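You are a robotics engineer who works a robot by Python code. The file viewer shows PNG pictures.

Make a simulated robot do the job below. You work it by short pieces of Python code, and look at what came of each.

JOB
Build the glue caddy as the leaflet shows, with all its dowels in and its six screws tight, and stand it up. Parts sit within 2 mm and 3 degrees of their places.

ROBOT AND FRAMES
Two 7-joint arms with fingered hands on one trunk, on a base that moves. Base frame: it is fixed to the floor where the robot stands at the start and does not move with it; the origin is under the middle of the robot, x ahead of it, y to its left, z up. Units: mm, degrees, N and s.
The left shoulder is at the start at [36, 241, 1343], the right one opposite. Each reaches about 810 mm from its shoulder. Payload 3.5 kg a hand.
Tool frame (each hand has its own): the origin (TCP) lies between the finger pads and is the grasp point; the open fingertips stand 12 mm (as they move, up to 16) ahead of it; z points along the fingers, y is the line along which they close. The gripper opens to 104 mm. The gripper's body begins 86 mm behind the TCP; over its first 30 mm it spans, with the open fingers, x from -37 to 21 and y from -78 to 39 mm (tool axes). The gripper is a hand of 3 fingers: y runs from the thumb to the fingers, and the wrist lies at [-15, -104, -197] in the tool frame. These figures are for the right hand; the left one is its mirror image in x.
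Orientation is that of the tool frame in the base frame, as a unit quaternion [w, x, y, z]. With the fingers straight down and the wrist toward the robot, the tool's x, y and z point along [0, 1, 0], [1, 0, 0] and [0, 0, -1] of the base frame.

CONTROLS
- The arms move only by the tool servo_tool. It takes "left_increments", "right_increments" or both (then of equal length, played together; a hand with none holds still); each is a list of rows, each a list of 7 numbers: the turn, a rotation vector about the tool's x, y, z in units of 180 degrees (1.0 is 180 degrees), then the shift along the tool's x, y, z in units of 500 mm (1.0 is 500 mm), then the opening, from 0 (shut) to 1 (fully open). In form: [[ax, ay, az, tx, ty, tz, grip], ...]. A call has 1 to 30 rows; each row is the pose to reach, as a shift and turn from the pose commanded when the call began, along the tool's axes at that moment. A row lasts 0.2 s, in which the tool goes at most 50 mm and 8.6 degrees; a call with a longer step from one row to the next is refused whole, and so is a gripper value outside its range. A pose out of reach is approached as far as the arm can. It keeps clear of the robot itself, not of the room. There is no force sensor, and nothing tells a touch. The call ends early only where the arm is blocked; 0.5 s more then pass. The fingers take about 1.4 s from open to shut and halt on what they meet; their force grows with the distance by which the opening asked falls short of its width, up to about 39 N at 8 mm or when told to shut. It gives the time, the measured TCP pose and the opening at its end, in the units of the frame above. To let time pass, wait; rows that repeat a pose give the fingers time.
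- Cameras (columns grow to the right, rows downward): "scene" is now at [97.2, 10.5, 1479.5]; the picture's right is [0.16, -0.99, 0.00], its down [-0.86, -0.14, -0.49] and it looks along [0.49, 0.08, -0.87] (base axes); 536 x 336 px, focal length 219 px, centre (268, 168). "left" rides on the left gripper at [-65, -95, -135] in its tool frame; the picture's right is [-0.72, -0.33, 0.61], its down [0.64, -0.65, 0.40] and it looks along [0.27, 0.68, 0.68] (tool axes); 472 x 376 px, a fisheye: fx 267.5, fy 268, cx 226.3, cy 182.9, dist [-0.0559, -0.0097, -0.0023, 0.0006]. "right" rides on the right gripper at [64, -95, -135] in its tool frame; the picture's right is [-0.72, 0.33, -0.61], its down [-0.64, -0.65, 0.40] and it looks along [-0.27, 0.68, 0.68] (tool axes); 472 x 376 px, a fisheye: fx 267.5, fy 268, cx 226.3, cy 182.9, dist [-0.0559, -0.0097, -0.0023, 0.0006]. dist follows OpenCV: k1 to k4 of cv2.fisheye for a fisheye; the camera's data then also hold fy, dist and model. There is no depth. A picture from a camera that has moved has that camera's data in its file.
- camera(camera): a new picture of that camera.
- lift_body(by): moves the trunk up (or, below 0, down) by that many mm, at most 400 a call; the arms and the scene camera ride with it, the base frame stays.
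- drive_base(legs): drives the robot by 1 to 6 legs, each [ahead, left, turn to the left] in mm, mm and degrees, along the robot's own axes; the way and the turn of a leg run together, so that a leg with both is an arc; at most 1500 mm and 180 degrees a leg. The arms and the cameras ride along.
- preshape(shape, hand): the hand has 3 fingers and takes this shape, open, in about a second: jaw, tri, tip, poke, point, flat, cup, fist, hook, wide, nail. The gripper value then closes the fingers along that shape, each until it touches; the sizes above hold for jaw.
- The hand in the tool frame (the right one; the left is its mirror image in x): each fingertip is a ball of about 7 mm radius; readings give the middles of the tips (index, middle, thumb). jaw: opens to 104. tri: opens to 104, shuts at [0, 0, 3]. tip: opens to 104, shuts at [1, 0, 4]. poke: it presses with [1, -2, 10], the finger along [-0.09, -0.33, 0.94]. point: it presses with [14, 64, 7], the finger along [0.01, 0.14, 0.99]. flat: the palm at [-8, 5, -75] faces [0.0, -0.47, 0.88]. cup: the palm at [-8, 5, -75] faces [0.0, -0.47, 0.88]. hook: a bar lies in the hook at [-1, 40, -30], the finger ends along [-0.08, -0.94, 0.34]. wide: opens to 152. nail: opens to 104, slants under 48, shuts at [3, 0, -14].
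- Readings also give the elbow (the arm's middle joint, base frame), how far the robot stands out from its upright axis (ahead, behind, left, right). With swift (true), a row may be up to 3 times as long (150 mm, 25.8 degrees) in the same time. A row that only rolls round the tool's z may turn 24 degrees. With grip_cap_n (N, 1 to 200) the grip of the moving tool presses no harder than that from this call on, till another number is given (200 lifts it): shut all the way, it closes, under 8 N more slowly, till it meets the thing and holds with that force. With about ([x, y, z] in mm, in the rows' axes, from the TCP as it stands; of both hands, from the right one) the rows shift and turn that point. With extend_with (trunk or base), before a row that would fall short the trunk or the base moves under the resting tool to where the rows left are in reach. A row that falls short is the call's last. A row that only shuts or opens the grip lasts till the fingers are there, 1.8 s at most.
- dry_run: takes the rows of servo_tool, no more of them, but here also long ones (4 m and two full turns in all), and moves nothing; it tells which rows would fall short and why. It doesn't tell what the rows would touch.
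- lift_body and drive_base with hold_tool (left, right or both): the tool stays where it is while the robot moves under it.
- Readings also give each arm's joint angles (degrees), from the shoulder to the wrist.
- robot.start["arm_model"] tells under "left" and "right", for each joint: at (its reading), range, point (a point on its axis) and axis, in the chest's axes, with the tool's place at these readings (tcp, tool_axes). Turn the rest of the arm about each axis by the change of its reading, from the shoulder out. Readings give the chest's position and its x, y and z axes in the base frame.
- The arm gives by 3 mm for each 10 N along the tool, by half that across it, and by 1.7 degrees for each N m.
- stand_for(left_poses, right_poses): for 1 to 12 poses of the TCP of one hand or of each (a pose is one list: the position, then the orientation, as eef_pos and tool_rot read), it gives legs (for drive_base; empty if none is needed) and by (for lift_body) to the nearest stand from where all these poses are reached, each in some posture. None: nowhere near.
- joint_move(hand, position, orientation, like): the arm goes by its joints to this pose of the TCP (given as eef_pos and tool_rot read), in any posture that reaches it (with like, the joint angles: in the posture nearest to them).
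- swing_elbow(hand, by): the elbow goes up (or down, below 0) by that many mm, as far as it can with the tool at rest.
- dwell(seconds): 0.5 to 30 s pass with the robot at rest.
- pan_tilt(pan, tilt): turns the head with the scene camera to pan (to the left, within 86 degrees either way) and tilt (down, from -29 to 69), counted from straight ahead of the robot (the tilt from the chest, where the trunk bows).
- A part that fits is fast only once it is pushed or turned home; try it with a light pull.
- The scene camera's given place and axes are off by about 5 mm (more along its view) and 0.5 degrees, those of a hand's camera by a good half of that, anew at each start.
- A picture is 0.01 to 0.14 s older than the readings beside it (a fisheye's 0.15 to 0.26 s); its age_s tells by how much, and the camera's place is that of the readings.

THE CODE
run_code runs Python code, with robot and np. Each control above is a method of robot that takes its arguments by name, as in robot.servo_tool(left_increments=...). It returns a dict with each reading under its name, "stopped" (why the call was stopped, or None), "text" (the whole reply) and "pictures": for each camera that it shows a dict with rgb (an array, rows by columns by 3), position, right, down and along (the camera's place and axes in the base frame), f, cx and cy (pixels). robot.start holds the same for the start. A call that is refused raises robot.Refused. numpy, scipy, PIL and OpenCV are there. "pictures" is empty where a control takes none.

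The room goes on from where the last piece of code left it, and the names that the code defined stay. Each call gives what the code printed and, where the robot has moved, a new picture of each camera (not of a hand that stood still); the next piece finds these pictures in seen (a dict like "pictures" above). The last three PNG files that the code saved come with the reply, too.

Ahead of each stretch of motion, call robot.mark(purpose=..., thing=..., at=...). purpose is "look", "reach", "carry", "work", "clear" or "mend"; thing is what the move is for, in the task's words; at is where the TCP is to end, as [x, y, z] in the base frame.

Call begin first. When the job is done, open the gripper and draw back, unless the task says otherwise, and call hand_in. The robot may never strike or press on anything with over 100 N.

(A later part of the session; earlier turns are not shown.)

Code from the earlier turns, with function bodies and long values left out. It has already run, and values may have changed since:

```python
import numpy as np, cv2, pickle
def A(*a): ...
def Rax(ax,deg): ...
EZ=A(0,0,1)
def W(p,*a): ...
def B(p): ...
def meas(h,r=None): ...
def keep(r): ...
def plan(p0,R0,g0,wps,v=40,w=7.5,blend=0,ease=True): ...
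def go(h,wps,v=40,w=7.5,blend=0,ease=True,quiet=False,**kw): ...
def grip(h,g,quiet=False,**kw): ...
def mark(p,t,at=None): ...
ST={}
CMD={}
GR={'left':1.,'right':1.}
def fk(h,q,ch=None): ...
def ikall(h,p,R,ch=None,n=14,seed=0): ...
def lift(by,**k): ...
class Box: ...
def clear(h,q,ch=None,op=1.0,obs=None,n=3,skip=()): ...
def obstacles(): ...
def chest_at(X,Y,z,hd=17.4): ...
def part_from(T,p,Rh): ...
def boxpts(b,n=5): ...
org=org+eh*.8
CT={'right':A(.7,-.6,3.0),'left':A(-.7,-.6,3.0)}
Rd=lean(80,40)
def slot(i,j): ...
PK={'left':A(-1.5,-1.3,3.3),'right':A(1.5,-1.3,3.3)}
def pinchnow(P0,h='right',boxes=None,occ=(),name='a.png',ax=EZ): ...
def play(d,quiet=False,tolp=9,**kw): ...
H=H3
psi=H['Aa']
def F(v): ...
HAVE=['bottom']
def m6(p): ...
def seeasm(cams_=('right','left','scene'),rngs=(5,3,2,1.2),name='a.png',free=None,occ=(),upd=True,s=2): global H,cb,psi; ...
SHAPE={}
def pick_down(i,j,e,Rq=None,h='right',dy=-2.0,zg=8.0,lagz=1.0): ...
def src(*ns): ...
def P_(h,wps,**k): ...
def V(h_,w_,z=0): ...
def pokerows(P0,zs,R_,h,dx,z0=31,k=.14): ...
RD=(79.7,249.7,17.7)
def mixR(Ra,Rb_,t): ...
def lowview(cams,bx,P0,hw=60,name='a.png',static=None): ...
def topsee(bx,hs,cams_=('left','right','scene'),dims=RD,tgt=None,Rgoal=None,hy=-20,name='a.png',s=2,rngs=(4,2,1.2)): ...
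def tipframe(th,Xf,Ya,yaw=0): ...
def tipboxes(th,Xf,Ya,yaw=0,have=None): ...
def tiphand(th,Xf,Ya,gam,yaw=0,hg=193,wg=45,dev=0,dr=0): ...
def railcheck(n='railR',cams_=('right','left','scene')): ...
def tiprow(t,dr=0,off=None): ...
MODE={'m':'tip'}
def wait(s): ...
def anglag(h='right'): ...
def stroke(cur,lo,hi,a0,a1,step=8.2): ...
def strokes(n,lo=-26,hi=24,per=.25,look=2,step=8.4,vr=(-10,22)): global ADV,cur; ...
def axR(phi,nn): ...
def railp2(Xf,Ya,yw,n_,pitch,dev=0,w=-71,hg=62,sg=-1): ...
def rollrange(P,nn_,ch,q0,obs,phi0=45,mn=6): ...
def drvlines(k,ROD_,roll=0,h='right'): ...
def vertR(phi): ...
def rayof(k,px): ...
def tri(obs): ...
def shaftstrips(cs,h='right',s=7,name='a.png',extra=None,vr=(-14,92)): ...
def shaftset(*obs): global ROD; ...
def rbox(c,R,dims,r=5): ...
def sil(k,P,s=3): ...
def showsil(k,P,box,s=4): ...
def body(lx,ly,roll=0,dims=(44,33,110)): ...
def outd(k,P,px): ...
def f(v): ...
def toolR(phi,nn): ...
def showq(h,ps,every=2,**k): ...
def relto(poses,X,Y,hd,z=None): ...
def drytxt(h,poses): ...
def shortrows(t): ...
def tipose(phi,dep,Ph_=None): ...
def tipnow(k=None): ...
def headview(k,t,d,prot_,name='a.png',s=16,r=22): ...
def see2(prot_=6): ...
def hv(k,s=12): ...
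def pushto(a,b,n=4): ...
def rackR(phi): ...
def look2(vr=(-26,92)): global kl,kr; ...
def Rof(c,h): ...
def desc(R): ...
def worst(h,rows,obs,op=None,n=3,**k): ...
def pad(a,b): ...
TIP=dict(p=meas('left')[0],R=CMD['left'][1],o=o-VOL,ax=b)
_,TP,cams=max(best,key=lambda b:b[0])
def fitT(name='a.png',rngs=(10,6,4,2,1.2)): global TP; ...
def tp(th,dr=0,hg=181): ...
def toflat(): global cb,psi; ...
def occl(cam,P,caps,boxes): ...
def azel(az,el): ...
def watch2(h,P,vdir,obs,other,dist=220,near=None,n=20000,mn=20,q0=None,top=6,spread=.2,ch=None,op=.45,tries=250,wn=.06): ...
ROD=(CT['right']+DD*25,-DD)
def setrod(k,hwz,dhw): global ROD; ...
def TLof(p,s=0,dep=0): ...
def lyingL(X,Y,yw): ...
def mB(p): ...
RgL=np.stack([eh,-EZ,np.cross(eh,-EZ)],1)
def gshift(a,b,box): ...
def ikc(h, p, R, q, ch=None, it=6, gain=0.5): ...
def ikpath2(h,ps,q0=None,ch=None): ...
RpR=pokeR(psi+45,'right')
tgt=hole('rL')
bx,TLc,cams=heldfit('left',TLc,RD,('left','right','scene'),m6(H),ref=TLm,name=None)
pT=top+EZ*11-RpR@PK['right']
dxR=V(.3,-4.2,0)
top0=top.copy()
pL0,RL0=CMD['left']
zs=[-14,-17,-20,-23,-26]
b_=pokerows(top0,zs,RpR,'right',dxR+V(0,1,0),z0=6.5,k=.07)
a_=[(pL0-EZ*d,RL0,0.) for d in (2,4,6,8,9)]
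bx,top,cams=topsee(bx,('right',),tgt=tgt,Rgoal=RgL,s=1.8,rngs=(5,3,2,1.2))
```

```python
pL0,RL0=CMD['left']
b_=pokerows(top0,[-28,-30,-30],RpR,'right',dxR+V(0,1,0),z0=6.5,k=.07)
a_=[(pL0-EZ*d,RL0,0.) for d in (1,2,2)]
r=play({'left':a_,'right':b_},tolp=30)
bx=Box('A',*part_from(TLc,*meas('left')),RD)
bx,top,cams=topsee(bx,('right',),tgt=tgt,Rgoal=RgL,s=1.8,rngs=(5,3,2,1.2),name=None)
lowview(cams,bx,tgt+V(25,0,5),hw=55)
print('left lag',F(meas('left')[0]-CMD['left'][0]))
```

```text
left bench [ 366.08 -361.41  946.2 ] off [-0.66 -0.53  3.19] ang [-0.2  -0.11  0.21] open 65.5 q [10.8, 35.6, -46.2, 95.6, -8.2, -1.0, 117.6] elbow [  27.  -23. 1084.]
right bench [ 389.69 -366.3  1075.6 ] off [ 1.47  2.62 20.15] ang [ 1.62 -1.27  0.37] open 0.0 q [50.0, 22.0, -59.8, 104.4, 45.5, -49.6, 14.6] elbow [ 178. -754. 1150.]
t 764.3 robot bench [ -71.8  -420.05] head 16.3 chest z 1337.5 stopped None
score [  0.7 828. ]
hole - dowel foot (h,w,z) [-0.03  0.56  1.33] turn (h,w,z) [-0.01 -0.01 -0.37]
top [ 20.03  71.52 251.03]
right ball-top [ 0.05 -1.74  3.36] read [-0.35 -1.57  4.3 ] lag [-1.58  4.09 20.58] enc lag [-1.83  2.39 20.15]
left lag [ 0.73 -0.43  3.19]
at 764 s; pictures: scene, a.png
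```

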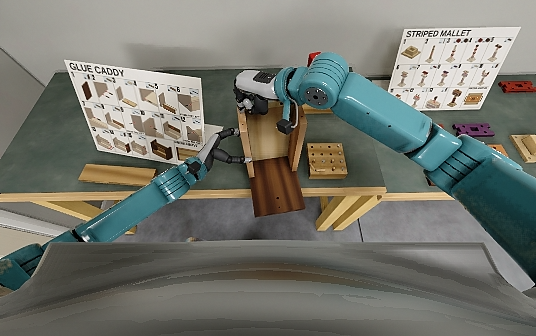

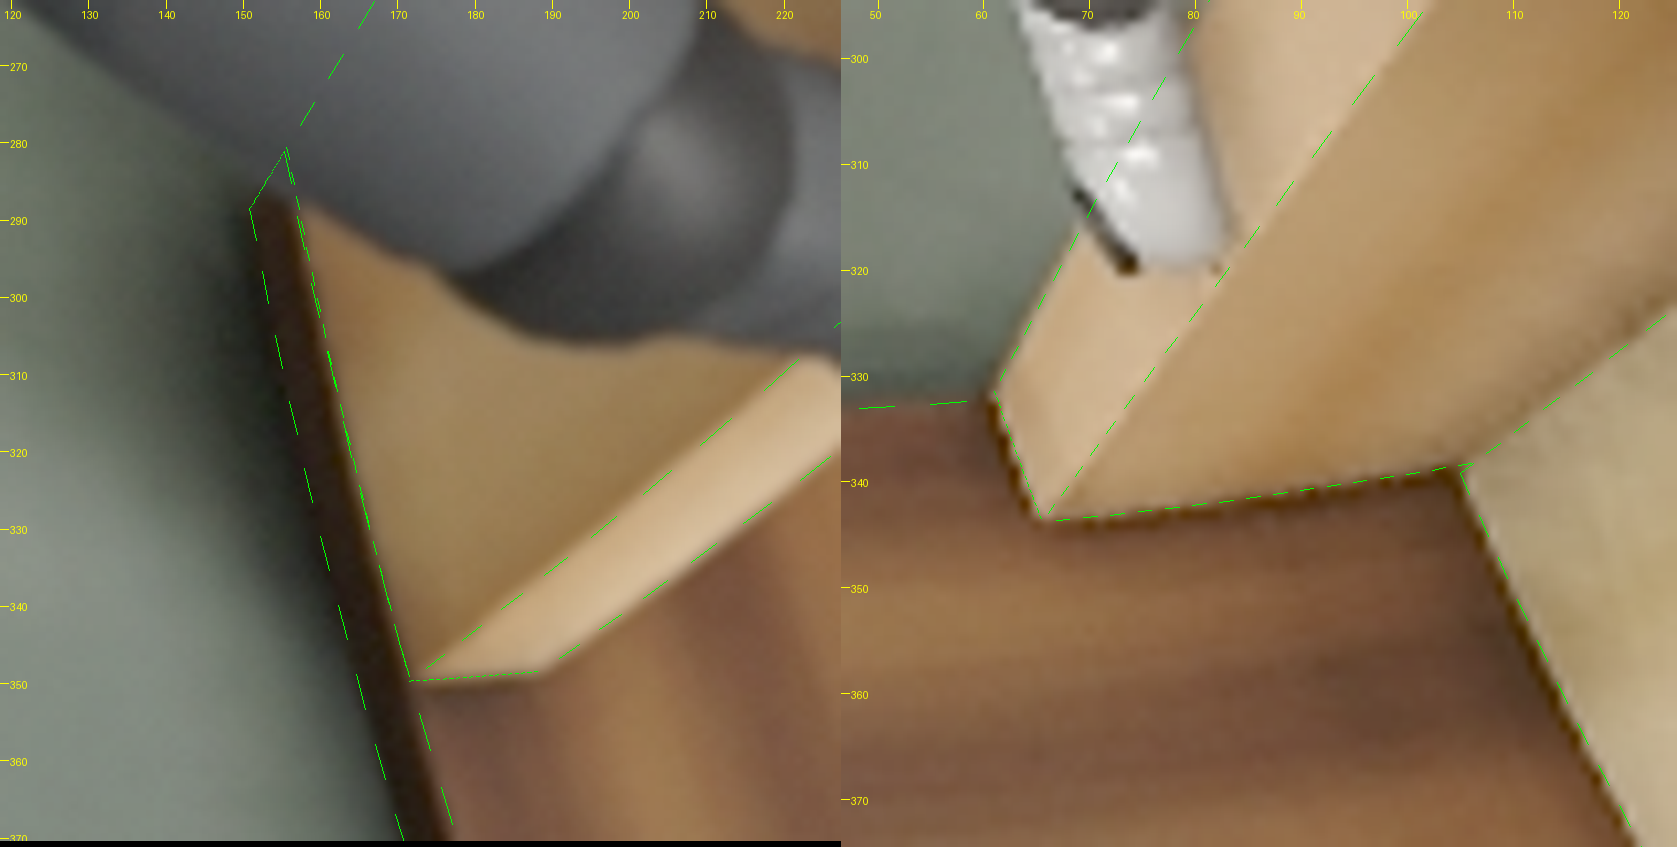

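```python
zR0=meas('right')[0][2]; zL0=meas('left')[0][2]
b_=pokerows(top0,[-32,-33,-33],RpR,'right',dxR+V(0,1,0),z0=6.5,k=.07)
r=play({'right':b_},tolp=30)
print('moved',meas('right')[0][2]-zR0,meas('left')[0][2]-zL0)
bx,top,cams=topsee(bx,('right',),tgt=tgt,Rgoal=RgL,s=1.8,rngs=(3,2,1.2),name=None)
print('left lag',F(meas('left')[0]-CMD['left'][0]))
```

```text
right bench [ 389.73 -366.52 1075.6 ] off [ 1.64  2.57 23.15] ang [ 1.72 -1.32  0.37] open 0.0 q [49.9, 22.1, -59.7, 104.5, 45.4, -49.5, 14.6] elbow [ 178. -758. 1151.]
t 765.4 robot bench [ -71.8  -420.05] head 16.3 chest z 1337.5 stopped None
moved 0.0 -0.40000000000009095
score [  0.7 830. ]
hole - dowel foot (h,w,z) [-0.1   0.46  0.78] turn (h,w,z) [-0.01 -0.1  -0.44]
top [ 20.32  71.41 250.48]
right ball-top [-0.36 -1.4   3.62] read [-0.79 -0.66  4.87] lag [-1.85  4.46 23.28] enc lag [-1.99  2.31 23.15]
left lag [ 0.78 -0.29  2.79]
at 765 s; pictures: scene
```

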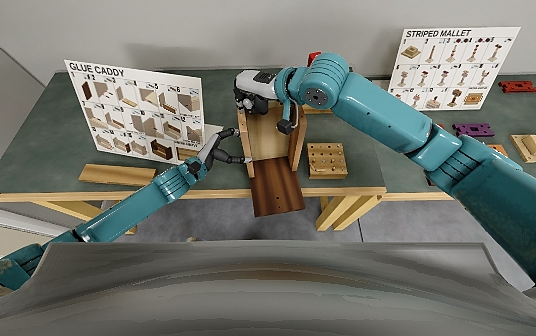

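```python
mark('clear','left rail',top+EZ*40)
pL0,RL0=CMD['left']
b_=pokerows(top0,[-24,-14,-4,6,20],RpR,'right',dxR+V(0,1,0),z0=6.5,k=.07)
a_=[(pL0+EZ*d,RL0,0.) for d in (1,2,3,4,4.5)]
r=play({'left':a_,'right':b_})
HAVE.append('railL')
railcheck('railL')
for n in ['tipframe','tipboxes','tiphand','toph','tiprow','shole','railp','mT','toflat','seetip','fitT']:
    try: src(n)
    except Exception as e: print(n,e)
print(type(TIP),TP)
```

```text
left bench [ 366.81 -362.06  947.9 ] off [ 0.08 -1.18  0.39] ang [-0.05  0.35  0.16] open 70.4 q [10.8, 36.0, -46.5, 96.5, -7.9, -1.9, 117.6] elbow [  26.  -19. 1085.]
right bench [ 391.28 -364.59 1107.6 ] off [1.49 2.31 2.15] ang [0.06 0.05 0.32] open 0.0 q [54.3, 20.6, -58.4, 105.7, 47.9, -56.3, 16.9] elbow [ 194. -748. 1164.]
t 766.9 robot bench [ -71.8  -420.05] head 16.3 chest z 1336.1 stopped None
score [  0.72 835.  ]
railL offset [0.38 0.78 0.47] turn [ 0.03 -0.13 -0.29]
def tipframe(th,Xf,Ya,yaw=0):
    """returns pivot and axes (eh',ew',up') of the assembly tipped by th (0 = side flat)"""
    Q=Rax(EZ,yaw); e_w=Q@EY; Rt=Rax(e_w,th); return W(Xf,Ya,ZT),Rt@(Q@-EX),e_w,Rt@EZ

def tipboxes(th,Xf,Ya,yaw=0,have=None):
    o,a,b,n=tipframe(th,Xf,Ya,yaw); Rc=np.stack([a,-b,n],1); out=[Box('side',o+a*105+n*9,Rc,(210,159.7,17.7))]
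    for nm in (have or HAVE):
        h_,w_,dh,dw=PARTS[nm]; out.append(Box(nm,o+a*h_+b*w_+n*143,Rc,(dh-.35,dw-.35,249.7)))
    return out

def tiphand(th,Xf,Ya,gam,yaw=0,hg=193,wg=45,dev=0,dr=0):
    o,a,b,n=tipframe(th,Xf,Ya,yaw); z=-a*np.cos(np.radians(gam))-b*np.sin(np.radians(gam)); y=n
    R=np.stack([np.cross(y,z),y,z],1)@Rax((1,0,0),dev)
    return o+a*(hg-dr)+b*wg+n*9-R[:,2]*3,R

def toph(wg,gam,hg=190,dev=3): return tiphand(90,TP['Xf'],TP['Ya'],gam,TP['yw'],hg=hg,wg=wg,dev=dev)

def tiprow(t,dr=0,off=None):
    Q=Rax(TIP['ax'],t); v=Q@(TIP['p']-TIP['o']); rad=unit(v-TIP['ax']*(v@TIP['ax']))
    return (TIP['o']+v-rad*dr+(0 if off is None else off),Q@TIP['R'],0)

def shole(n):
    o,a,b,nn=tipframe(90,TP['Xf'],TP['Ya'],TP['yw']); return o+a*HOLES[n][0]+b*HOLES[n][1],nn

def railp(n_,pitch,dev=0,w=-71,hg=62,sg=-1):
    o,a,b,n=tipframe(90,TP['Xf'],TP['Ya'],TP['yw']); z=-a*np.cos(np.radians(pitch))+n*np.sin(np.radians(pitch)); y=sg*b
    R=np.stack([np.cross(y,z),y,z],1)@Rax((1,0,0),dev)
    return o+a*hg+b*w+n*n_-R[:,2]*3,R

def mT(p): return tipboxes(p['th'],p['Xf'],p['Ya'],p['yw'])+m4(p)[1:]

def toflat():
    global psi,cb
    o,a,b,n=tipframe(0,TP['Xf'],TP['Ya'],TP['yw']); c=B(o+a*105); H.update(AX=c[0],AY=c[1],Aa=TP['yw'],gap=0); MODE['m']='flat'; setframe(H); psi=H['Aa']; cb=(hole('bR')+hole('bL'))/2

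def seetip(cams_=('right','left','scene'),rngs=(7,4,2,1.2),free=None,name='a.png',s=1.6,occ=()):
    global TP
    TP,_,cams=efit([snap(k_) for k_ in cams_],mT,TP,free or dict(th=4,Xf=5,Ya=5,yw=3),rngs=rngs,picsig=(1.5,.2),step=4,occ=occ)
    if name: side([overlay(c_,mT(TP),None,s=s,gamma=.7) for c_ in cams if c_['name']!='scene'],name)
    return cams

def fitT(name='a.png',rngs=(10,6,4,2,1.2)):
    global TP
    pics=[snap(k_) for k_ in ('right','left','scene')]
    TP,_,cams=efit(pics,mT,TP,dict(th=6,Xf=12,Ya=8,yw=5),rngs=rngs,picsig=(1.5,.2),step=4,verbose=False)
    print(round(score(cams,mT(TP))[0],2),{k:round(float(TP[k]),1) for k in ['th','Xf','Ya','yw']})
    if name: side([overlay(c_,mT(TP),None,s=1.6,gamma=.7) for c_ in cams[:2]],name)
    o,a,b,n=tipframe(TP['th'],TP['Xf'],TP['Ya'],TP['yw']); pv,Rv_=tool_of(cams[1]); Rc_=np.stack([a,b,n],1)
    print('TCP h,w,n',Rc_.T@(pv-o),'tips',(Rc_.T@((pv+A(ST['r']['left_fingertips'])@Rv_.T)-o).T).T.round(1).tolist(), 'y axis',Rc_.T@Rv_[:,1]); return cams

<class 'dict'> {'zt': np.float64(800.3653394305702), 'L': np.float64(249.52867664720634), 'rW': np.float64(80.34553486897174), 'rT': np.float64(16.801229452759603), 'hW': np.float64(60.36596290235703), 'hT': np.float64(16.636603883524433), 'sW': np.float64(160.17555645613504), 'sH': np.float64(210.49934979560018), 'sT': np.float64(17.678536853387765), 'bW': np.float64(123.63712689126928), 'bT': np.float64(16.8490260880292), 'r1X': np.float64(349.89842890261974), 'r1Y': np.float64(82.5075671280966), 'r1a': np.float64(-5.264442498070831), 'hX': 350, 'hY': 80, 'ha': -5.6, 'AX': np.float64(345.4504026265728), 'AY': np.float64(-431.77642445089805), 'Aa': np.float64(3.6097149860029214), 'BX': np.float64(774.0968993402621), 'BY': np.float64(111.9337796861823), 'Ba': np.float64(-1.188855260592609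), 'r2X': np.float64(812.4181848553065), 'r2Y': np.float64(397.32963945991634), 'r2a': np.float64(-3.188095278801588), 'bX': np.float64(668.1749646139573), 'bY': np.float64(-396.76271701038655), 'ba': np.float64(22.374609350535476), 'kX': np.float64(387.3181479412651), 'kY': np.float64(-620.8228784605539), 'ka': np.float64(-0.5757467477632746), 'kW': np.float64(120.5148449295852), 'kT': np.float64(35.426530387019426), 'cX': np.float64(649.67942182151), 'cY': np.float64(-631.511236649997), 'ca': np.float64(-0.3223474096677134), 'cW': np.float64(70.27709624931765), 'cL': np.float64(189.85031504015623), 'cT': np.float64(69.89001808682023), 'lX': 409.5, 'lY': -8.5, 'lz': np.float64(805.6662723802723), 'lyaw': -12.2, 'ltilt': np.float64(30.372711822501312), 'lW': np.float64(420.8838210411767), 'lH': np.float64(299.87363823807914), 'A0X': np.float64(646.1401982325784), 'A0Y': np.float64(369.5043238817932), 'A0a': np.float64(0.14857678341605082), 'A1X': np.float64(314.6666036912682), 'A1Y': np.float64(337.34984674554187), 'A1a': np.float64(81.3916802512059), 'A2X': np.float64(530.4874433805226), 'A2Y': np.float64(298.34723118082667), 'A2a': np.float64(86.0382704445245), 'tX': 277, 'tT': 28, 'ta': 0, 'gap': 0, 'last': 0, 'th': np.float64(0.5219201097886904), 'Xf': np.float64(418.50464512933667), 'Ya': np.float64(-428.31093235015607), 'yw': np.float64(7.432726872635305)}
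at 767 s; pictures: scene, right, left
```

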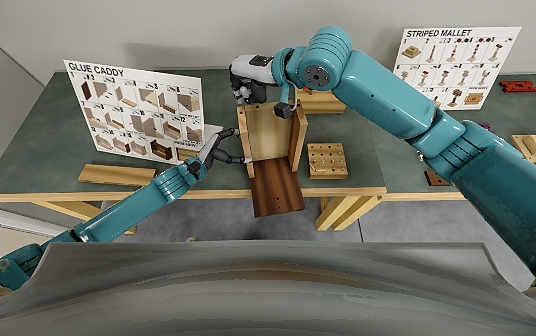

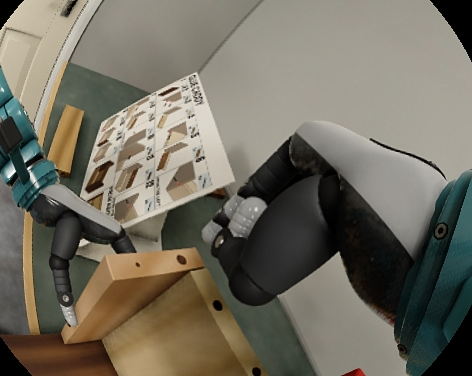

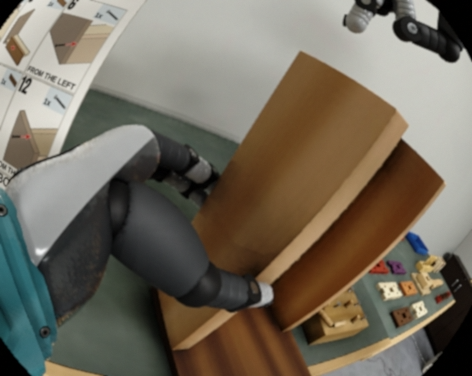

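```python
print({k:(np.round(v,2).tolist()) for k,v in TIP.items()})
for i in range(4): print([B(slot(i,j)).round(0).tolist() for j in range(4)])
print(desc(Rd))
o_=B(org); print(o_,psi)
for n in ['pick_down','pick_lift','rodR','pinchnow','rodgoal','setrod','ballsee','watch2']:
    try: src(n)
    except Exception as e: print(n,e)
```

```text
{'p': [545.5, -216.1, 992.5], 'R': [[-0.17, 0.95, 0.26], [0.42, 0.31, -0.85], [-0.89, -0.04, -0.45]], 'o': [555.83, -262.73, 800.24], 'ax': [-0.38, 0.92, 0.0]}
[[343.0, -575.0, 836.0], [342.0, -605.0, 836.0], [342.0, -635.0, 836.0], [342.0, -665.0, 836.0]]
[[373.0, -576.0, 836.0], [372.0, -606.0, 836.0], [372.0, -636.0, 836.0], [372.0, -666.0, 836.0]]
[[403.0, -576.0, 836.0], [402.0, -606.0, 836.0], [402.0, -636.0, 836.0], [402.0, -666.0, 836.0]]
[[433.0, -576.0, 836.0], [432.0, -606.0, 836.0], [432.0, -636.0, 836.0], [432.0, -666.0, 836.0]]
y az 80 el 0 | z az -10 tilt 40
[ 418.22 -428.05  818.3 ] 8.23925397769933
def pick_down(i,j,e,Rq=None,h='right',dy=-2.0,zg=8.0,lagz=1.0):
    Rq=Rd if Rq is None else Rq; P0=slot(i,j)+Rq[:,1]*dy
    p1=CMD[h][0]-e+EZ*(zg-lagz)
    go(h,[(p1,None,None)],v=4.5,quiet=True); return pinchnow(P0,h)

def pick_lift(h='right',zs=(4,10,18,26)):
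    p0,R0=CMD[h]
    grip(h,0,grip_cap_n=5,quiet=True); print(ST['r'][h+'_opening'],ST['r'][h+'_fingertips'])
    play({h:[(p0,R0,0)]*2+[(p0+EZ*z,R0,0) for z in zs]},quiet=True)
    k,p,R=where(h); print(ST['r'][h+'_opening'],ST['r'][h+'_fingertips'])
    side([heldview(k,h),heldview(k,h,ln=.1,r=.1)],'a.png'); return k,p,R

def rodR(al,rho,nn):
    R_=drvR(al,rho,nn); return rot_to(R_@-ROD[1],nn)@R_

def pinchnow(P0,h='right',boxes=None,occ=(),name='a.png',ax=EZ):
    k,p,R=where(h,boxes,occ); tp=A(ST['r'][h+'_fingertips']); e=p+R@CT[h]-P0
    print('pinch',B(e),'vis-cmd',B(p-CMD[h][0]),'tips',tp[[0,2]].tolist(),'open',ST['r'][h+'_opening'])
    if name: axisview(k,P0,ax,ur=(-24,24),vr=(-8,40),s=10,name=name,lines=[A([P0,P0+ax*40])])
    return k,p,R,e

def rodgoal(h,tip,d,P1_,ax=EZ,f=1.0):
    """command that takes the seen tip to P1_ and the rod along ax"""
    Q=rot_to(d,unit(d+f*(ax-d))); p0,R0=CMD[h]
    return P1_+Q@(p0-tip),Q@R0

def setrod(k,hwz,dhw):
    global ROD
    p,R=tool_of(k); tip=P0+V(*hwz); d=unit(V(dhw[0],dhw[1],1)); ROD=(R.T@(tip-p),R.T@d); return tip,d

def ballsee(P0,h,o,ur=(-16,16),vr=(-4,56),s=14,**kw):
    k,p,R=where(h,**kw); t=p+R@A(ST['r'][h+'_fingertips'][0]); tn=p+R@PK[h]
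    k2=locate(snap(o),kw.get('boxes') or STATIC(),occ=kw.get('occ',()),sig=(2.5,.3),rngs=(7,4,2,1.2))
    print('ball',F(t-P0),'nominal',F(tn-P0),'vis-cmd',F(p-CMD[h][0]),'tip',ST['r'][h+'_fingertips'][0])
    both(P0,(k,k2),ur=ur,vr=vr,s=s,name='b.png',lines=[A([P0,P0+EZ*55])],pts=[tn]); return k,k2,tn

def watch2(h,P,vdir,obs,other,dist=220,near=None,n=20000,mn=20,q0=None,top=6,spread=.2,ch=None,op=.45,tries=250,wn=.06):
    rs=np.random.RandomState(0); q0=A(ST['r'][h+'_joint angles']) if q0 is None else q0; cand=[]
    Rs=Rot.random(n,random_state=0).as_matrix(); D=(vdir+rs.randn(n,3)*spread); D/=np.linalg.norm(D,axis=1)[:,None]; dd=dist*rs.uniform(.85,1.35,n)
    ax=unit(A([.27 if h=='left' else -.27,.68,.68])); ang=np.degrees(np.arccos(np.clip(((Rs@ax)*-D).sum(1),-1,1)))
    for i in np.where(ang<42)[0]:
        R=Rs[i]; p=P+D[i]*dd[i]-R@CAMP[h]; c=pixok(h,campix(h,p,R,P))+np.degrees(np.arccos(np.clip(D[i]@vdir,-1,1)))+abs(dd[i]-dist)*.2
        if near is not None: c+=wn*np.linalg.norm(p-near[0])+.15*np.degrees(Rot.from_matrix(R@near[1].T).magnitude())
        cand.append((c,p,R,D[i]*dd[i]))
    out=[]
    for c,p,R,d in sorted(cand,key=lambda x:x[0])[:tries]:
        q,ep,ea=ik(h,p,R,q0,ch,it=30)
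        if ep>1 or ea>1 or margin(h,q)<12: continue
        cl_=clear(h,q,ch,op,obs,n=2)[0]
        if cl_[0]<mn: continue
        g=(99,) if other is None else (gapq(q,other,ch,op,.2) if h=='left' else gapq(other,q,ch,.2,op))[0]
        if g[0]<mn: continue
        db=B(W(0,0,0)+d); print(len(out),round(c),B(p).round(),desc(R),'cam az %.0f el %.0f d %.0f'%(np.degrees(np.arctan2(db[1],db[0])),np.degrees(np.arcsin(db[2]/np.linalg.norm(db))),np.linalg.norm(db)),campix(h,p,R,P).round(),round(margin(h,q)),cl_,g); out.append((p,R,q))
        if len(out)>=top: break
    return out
at 767 s; pictures: none, as the robot has not moved
```

```python
Xf,Ya,yw=418.2,-428.05,psi
pg,Rg=tiphand(0,Xf,Ya,63,yw,hg=191,wg=45,dev=5)
pL0,RL0=CMD['left']; UP=EZ*108
pre=pg-Rg[:,2]*85
wl=[(pL0,RL0,1.),(pL0-RL0[:,2]*50,RL0,1.),(W(270,-285,960),mixR(RL0,Rg,.4),.8),(pre+UP,Rg,.55)]
psL=[(pL0,RL0,1.)]+plan(pL0,RL0,1.,wl[1:],blend=40,v=32,w=7.5)
rr=ikpath2('left',psL)
for r_,p_ in list(zip(rr,psL))[::3]+[(rr[-1],psL[-1])]: print(B(p_[0]).round(),r_[0].round(),round(r_[1],1),B(fk('left',r_[0])[2][3]).round(),clear('left',r_[0],None,p_[2],obstacles()+m6(H),n=1))
print(shortrows(drytxt('left',psL)),len(psL))
chT=chest_at(-72,-420,1228,16.3)
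print([ (round(m),q.round()) for m,q in ikall('left',pg,Rg,chT)[:3]])
pS=slot(3,3)+EZ*45-Rd@CT['right']
pR0,RR0=CMD['right']
psR=P_('right',[(W(400,-480,1135),mixR(RR0,Rd,.3),1.),(W(410,-610,1090),mixR(RR0,Rd,.75),1.),(pS+UP,Rd,1.)],blend=60,v=32)
rr=ikpath2('right',psR)
for r_,p_ in list(zip(rr,psR))[::3]+[(rr[-1],psR[-1])]: print(B(p_[0]).round(),r_[0].round(),round(r_[1],1),B(fk('right',r_[0])[2][3]).round(),clear('right',r_[0],None,.3,obstacles()+m6(H),n=1))
print(shortrows(drytxt('right',psR)),len(psR))
```

```text
[ 367. -361.  948.] [ 11.  36. -46.  96.   5.  -1. 105.] 0.0 [  25.  -22. 1084.] [(5, 'thumb', 'railL')]
[ 343. -311.  962.] [  4.  45. -43. 102.  42.   6.  66.] 0.0 [  -2.   17. 1108.] [(48, 'fing', 'leaf')]
[ 292. -292.  961.] [ -0.  50. -51. 101.  49.  31.  40.] 0.0 [ -22.   36. 1124.] [(85, 'fing', 'railL')]
[ 247. -297.  952.] [ -5.  46. -53.  94.  36.  50.  29.] 0.0 [ -41.   20. 1109.] [(93, 'fing', 'railL')]
[ 209. -319.  938.] [ -7.  37. -52.  82.  21.  66.  18.] 0.0 [ -54.  -15. 1083.] [(105, 'thumb', 'side')]
[ 175. -337.  926.] [ -5.  31. -53.  71.  11.  79.   6.] 0.0 [ -52.  -44. 1066.] [(92, 'thumb', 'side')]
[ 172. -339.  925.] [ -5.  31. -54.  70.  10.  81.   5.] 0.1 [ -52.  -47. 1064.] [(91, 'thumb', 'side')]
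ok 17
[(40, array([  0.,  19., -49.,  65.,   2.,  75.,   7.])), (34, array([ -6.,  11., -30.,  65., -18.,  77.,  19.])), (19, array([-11.,  -4.,  -4.,  65., -45.,  86.,  33.]))]
[ 391. -381. 1109.] [ 62.  27. -68. 108.  50. -50.  22.] 0.0 [ 205. -778. 1203.] [(47, 'thumb', 'bottom')]
[ 399. -468. 1125.] [ 63.  39. -64. 114.  59. -52.   6.] 0.0 [ 180. -837. 1223.] [(64, 'thumb', 'bottom')]
[ 406. -553. 1110.] [ 57.  50. -58. 118.  62. -51. -15.] 0.0 [ 135. -881. 1222.] [(60, 'fing', 'railR')]
[ 416. -622. 1062.] [ 43.  56. -50. 115.  61. -45. -37.] 0.0 [  90. -903. 1206.] [(63, 'fing', 'railR')]
[ 429. -662.  998.] [ 34.  56. -49. 107.  60. -35. -55.] 0.0 [  68. -902. 1185.] [(97, 'fing', 'railR')]
[ 431. -665.  991.] [ 33.  56. -48. 106.  60. -35. -57.] 0.1 [  66. -901. 1182.] [(101, 'fing', 'railR')]
ok 14
at 767 s; pictures: scene
```

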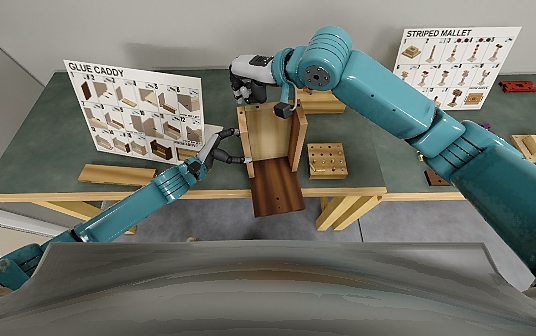

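```python
mark('clear','left rail',pL0-RL0[:,2]*50)
grip('left',1.0,quiet=True)
mark('reach','caddy side',pre)
a_,b_=pad(psL[1:],psR)
r=play({'left':a_,'right':b_})
lift(-108)
seeasm(name='a.png',s=1.6)
print(B(org),H['Aa'])
```

```text
left bench [ 170.5  -339.42  925.7 ] off [-1.64 -0.13  0.73] ang [-0.13  0.19  0.14] open 56.8 q [-18.6, 12.8, -15.8, 70.6, -24.9, 83.5, 27.9] elbow [-114. -120. 1049.]
right bench [ 432.29 -665.11  992.  ] off [1.69 0.33 0.65] ang [0.03 0.26 0.4 ] open 0.0 q [45.5, 59.6, -65.3, 105.2, 60.6, -27.3, -50.1] elbow [  83. -911. 1217.]
t 775.8 robot bench [ -71.89 -420.02] head 16.3 chest z 1336.2 stopped None
left bench [ 170.67 -339.89  818.3 ] off [0. 0. 0.] ang [0. 0. 0.] open 57.8 q [-15.9, 19.5, -26.2, 72.5, -14.9, 81.8, 19.8] elbow [-93. -88. 951.]
right bench [ 432.94 -662.69  885.6 ] off [0. 0. 0.] ang [0. 0. 0.] open 0.0 q [41.2, 61.3, -57.7, 110.7, 56.2, -29.6, -47.8] elbow [  84. -916. 1098.]
t 777.6 robot bench [ -71.89 -420.02] head 16.3 chest z 1228.8 stopped None
AX=313.23(0.23) AY=-442.70(0.24) Aa=8.90(0.14) gap=-0.27(0.43)
resid [(723, 474, 0.1), (724, 148, 0.2), (725, 323, 0.21)]
[ 416.96 -426.45  818.3 ] 8.901547210211127
at 778 s; pictures: scene, right, left, a.png
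```

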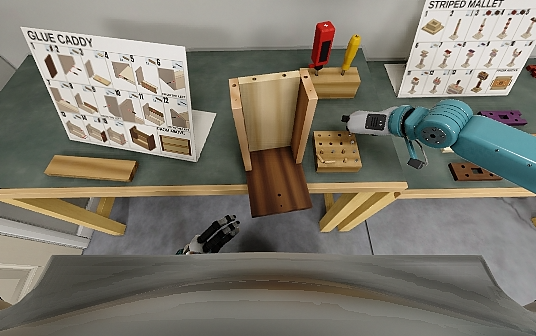

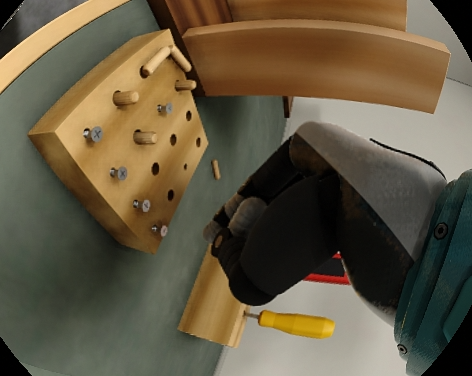

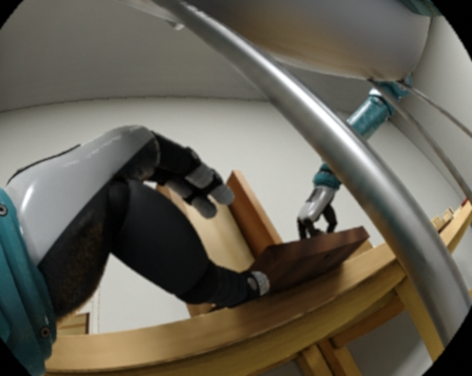

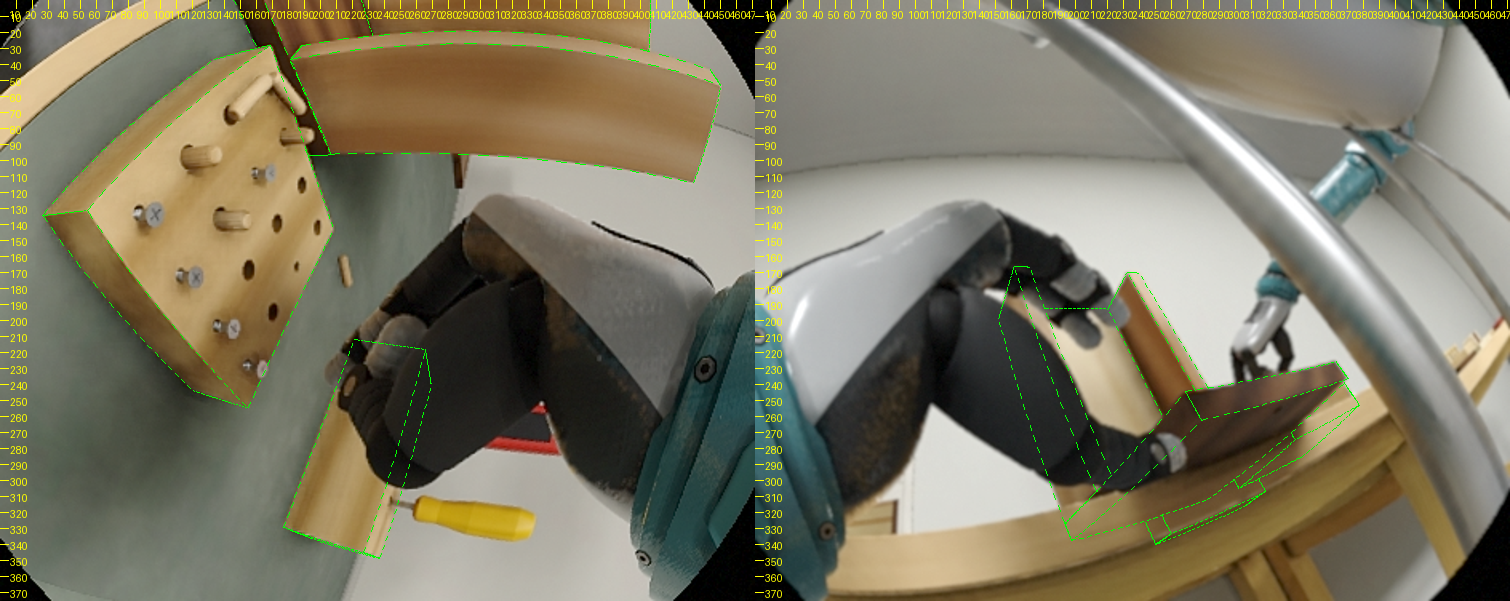

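```python
psi=H['Aa']; o_=B(org); Xf,Ya,yw=o_[0],o_[1],psi
TP.update(th=0.,Xf=Xf,Ya=Ya,yw=yw)
pg,Rg=tiphand(0,Xf,Ya,63,yw,hg=191,wg=45,dev=5)
o,a,b,n=tipframe(0,Xf,Ya,yw); TIP=dict(p=pg,R=Rg,o=o,ax=b)
psG=P_('left',[(pg-Rg[:,2]*40,Rg,.5),(pg,Rg,.5)],v=25,blend=10)
arc=[tiprow(t,0 if t<55 else 3) for t in np.linspace(5,90,18)]
print(B(pg),shortrows(drytxt('left',psG+arc)))
rr=ikpath2('left',psG+arc)
for r_,p_ in list(zip(rr,psG+arc))[::3]+[(rr[-1],arc[-1])]: print(B(p_[0]).round(),r_[0].round(),round(r_[1],1),clear('left',r_[0],None,.3,obstacles(),n=2))
for t in (30,60,90): print(t,min(o2.dist(np.vstack([boxpts(b2,7) for b2 in tipboxes(t,Xf,Ya,yw)])).min().round() for o2 in obstacles() if o2.name!='table'),clear('right',A(ST['r']['right_joint angles']),None,.3,tipboxes(t,Xf,Ya,yw),n=1))
```

```text
[ 219.55 -409.13  809.56] ok
[ 176. -348.  817.] [-11.  24. -38.  72.  -5.  80.  13.] 0.0 [(114, 'thumb', 'table'), (123, 'fing', 'table')]
[ 210. -396.  811.] [  2.  23. -56.  67.   9.  76.   2.] 0.1 [(81, 'thumb', 'table'), (90, 'fing', 'table')]
[ 221. -409.  826.] [  1.  24. -56.  74.  13.  68.   4.] 0.0 [(72, 'thumb', 'table'), (84, 'palm', 'table')]
[ 234. -407.  875.] [ -1.  34. -58.  98.  29.  48.   2.] 0.0 [(83, 'thumb', 'table'), (95, 'palm', 'table')]
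[ 259. -403.  918.] [ -1.  39. -54. 115.  52.  30.  -6.] 0.0 [(107, 'thumb', 'table'), (115, 'palm', 'table')]
[ 294. -397.  954.] [-14.  23. -26. 126.  61.  -7.  -7.] 0.1 [(136, 'thumb', 'table'), (141, 'palm', 'table')]
[ 339. -390.  976.] [ -3.  24. -24. 129.  29. -27.  44.] 0.0 [(134, 'fing', 'leaf'), (135, 'palm', 'leaf')]
[ 386. -383.  988.] [ 17.  34. -32. 124.  31. -37.  72.] 0.0 [(93, 'palm', 'leaf'), (94, 'fing', 'leaf')]
[ 419. -378.  990.] [ 27.  35. -35. 117.  42. -42.  76.] 0.0 [(61, 'palm', 'leaf'), (63, 'fing', 'leaf')]
30 43.0 [(99, 'fing', 'railR')]
60 52.0 [(99, 'fing', 'side')]
90 57.0 [(103, 'fing', 'side')]
at 778 s; pictures: scene
```

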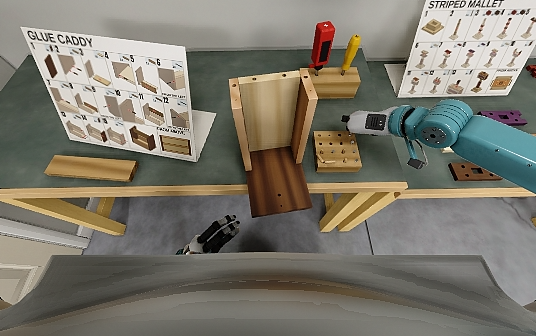

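```python
mark('reach','caddy side',pg)
r=play({'left':psG})
MODE['m']='tip'
cams=fitT(rngs=(5,3,2,1.2))
```

```text
left bench [ 218.86 -409.49  808.3 ] off [-0.68 -0.36 -1.26] ang [ 0.19 -0.26 -0.37] open 51.6 q [-6.5, 10.3, -29.7, 64.2, -17.8, 77.3, 18.0] elbow [ -50. -140.  927.]
t 779.2 robot bench [ -71.8  -420.05] head 16.3 chest z 1228.7 stopped None
0.67 {'th': -0.1, 'Xf': 417.4, 'Ya': -426.6, 'yw': 8.8}
TCP h,w,n [193.94  48.95  10.7 ] tips [[196.6, 39.5, 43.8], [181.7, 47.2, 43.1], [193.3, 48.4, -23.1]] y axis [-0.03 -0.08  1.  ]
at 779 s; pictures: scene, left, a.png
```

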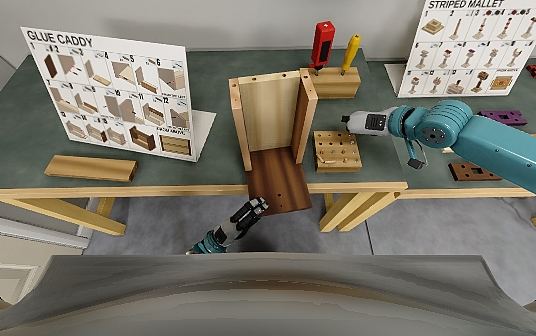

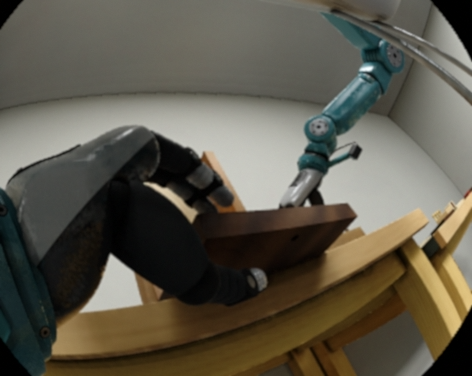

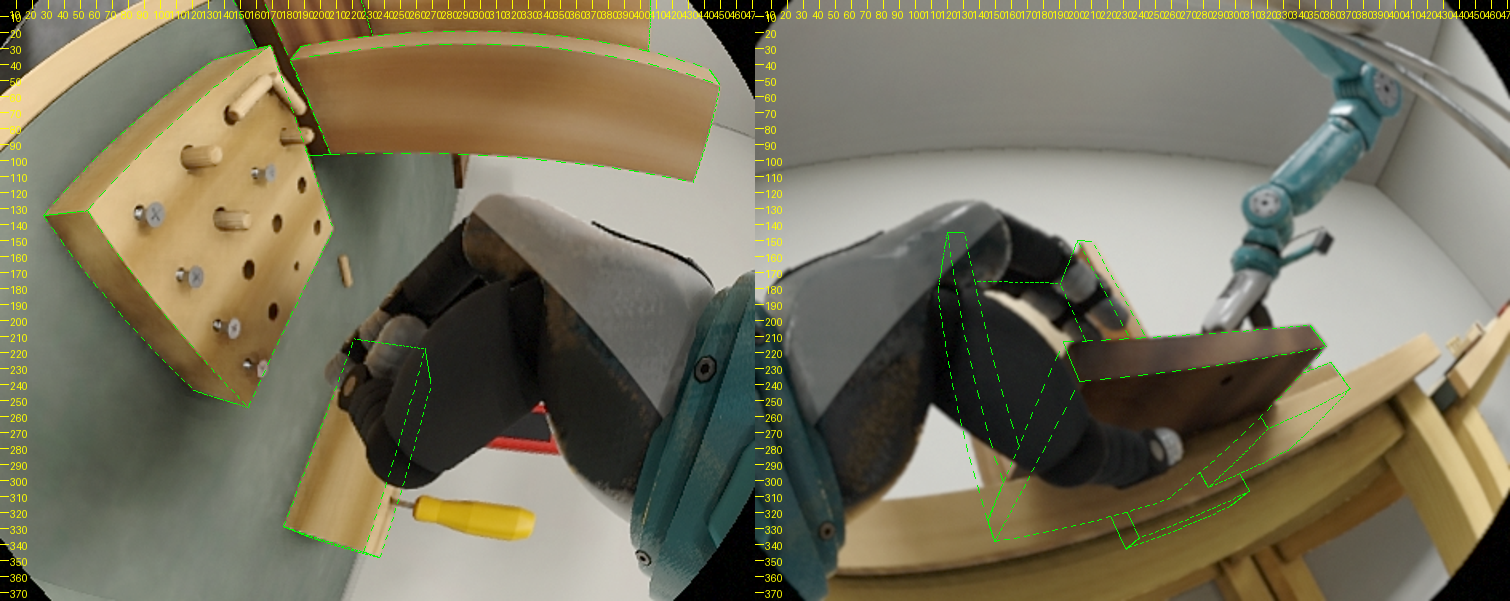

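```python
mark('work','caddy side',tiprow(90)[0])
grip('left',0.,grip_cap_n=200)
TIP['p']=CMD['left'][0]
drf=lambda t:float(np.interp(t,[0,25,60,90],[0,1.5,5.5,6]))
ts=[1.5,4,8,13,18,23,28,33,38,42,45]
r=play({'left':[tiprow(t,drf(t)) for t in ts]})
TP['th']=45.; cams=fitT()
```

```text
left bench [ 218.74 -409.55  808.3 ] off [-0.81 -0.42 -1.26] ang [ 0.2  -0.26 -0.15] open 16.1 q [-6.5, 10.4, -29.7, 64.2, -17.8, 77.3, 18.1] elbow [ -50. -140.  927.]
t 781.5 robot bench [ -71.8  -420.05] head 16.3 chest z 1230.2 stopped None
left bench [ 284.23 -398.85  942.2 ] off [0.04 0.15 2.14] ang [-0.17 -0.29 -0.24] open 12.3 q [-13.6, 26.8, -30.5, 122.5, -1.6, 4.9, 52.1] elbow [-75. -57. 962.]
t 784.2 robot bench [ -71.77 -419.96] head 16.3 chest z 1230.2 stopped None
0.76 {'th': 45.0, 'Xf': 420.7, 'Ya': -428.4, 'yw': 8.3}
TCP h,w,n [194.03  48.49   9.38] tips [[195.8, 41.3, 21.7], [182.1, 48.9, 23.1], [193.5, 47.9, -3.7]] y axis [-0.03 -0.07  1.  ]
at 784 s; pictures: scene, left, a.png
```

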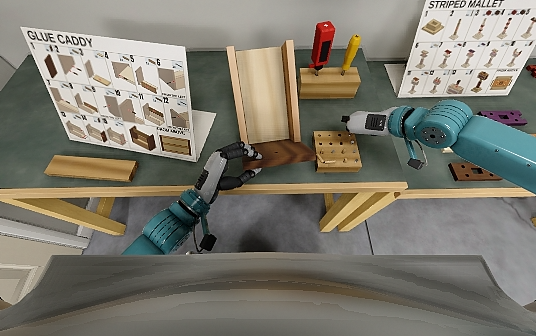

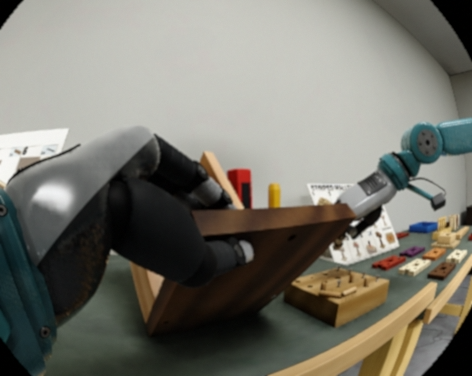

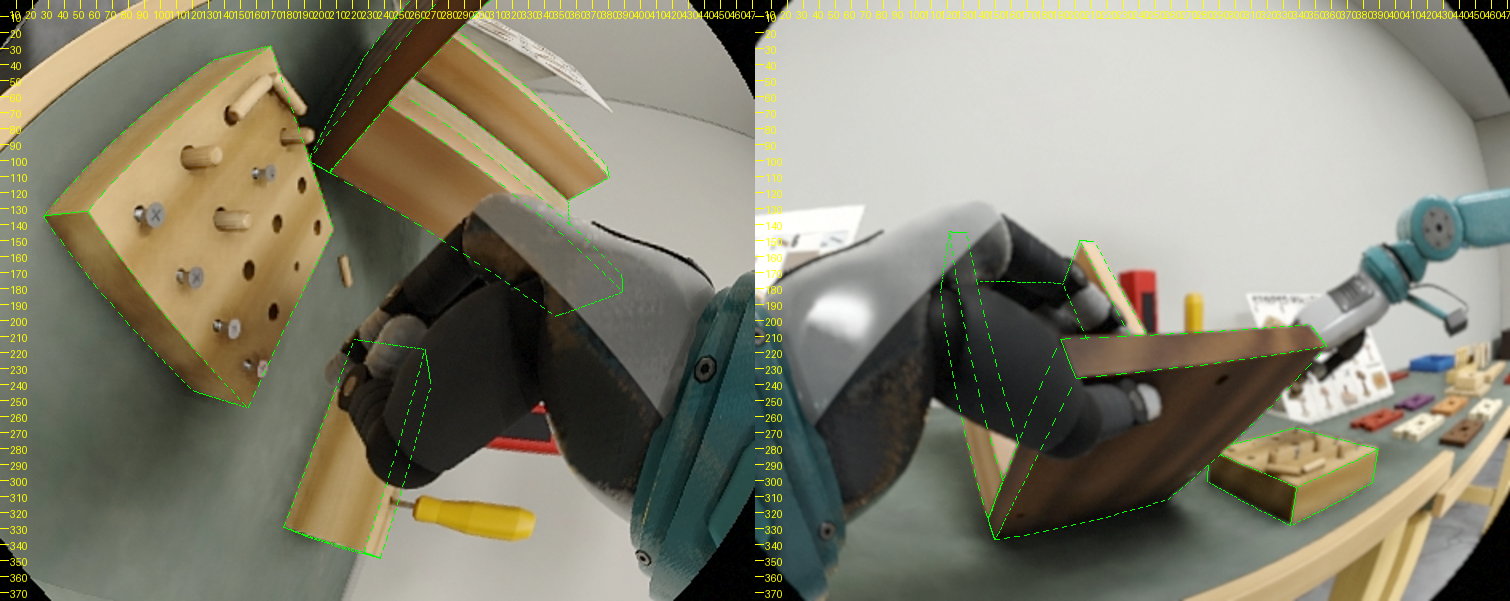

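```python
o,a,b,n=tipframe(0,TP['Xf'],TP['Ya'],TP['yw']); pm,Rm=meas('left'); Qi=Rax(b,-45)
TIP=dict(p=o+Qi@(pm-o),R=Qi@CMD['left'][1],o=o,ax=b)
drf=lambda t:float(np.interp(t,[45,60,90],[2,4.5,5]))
ts=[48,53,58,63,68,73,78,82,85,87.5,89,90]
rows=[tiprow(t,drf(t)) for t in ts]
print(shortrows(drytxt('left',rows)))
r=play({'left':rows})
TP['th']=90.; cams=fitT()
```

```text
ok
left bench [ 419.91 -379.22  993.7 ] off [-1.33 -0.28  5.57] ang [-0.43 -0.37 -0.28] open 12.2 q [27.1, 34.7, -33.9, 116.9, 43.1, -42.6, 74.5] elbow [106. -24. 997.]
t 786.9 robot bench [ -71.99 -419.99] head 16.3 chest z 1229.0 stopped None
0.78 {'th': 90.0, 'Xf': 416.1, 'Ya': -427.5, 'yw': 6.1}
TCP h,w,n [193.71  49.09   8.26] tips [[196.4, 42.3, 22.0], [181.9, 50.0, 22.1], [194.0, 47.0, -3.8]] y axis [-0.02 -0.04  1.  ]
at 787 s; pictures: scene, left, a.png
```

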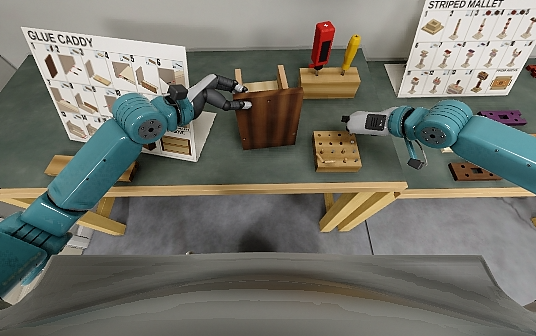

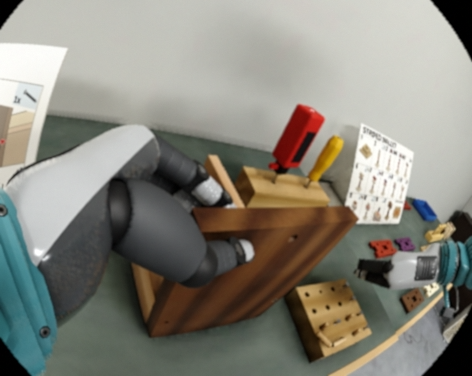

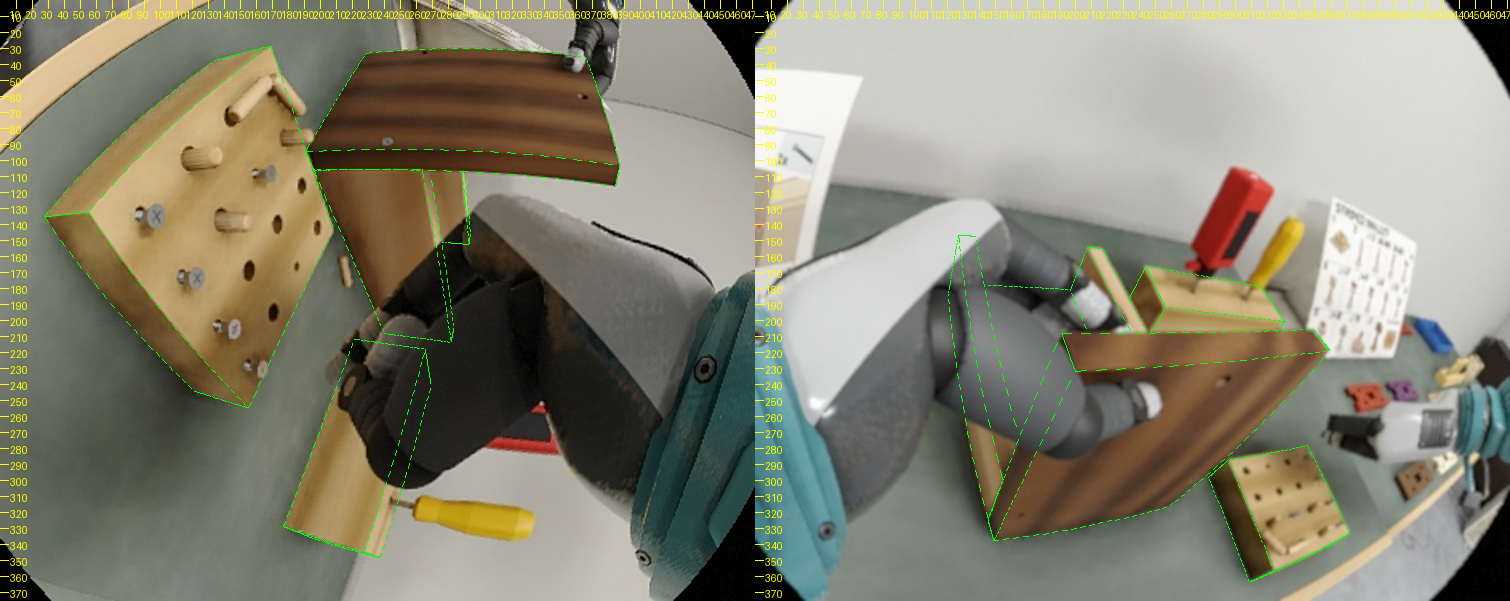

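```python
mark('reach','screw',slot(3,3))
r=robot.preshape(shape='tip',hand='right'); keep(r); GR['right']=1.0; SHAPE['right']='tip'
P0=slot(3,3)+Rd[:,1]*-2.0
p1=P0+EZ*21-Rd@CT['right']; p0,R0=CMD['right']
r=play({'right':[(p0,R0,.18)]+plan(p0,R0,.18,[(p1,Rd,.18)],v=10)},grip_cap_n=5)
k,p,R,e=pinchnow(P0)
```

```text
right bench [ 426.83 -667.8   858.8 ] off [-3.42 -0.39 -0.55] ang [ 0.09  0.13 -0.18] open 19.7 q [38.5, 60.3, -58.6, 107.9, 54.2, -26.1, -48.3] elbow [  81. -913. 1091.]
t 790.8 robot bench [ -71.89 -420.02] head 16.3 chest z 1229.0 stopped None
pinch [-1.51  1.88 21.23] vis-cmd [-1.51  1.88  0.24] tips [[0.4, 16.1, 3.8], [0.0, -16.7, 3.8]] open 19.7
at 791 s; pictures: scene, right, a.png
```

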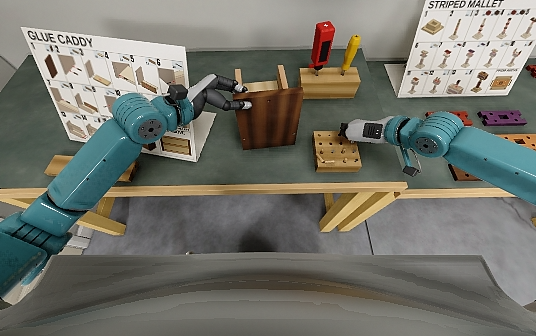

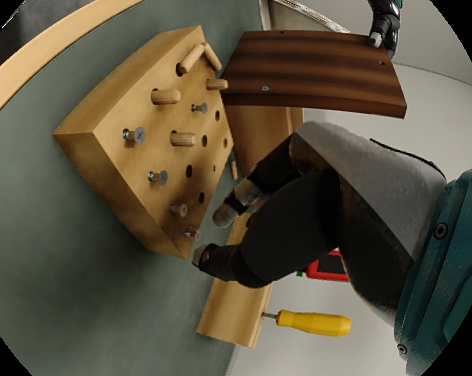

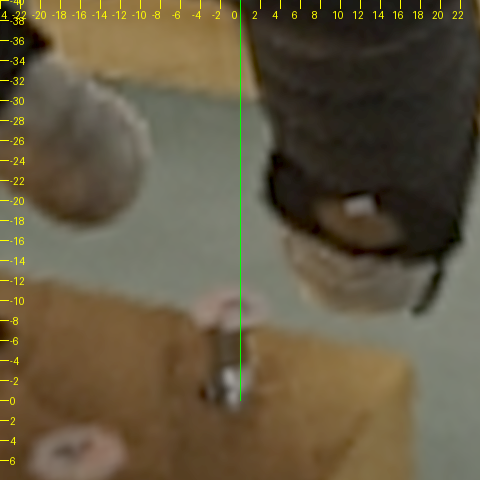

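```python
k,p,R,e=pick_down(3,3,e,zg=7.6,lagz=1.0)
print(ROD)
```

```text
pinch [1.25 0.48 8.31] vis-cmd [-0.28  2.35  1.94] tips [[0.4, 16.1, 3.8], [0.0, -16.7, 3.8]] open 19.6
(array([16.36, -1.47, 22.05]), array([-0.59,  0.04, -0.81]))
at 793 s; pictures: scene, right, a.png
```

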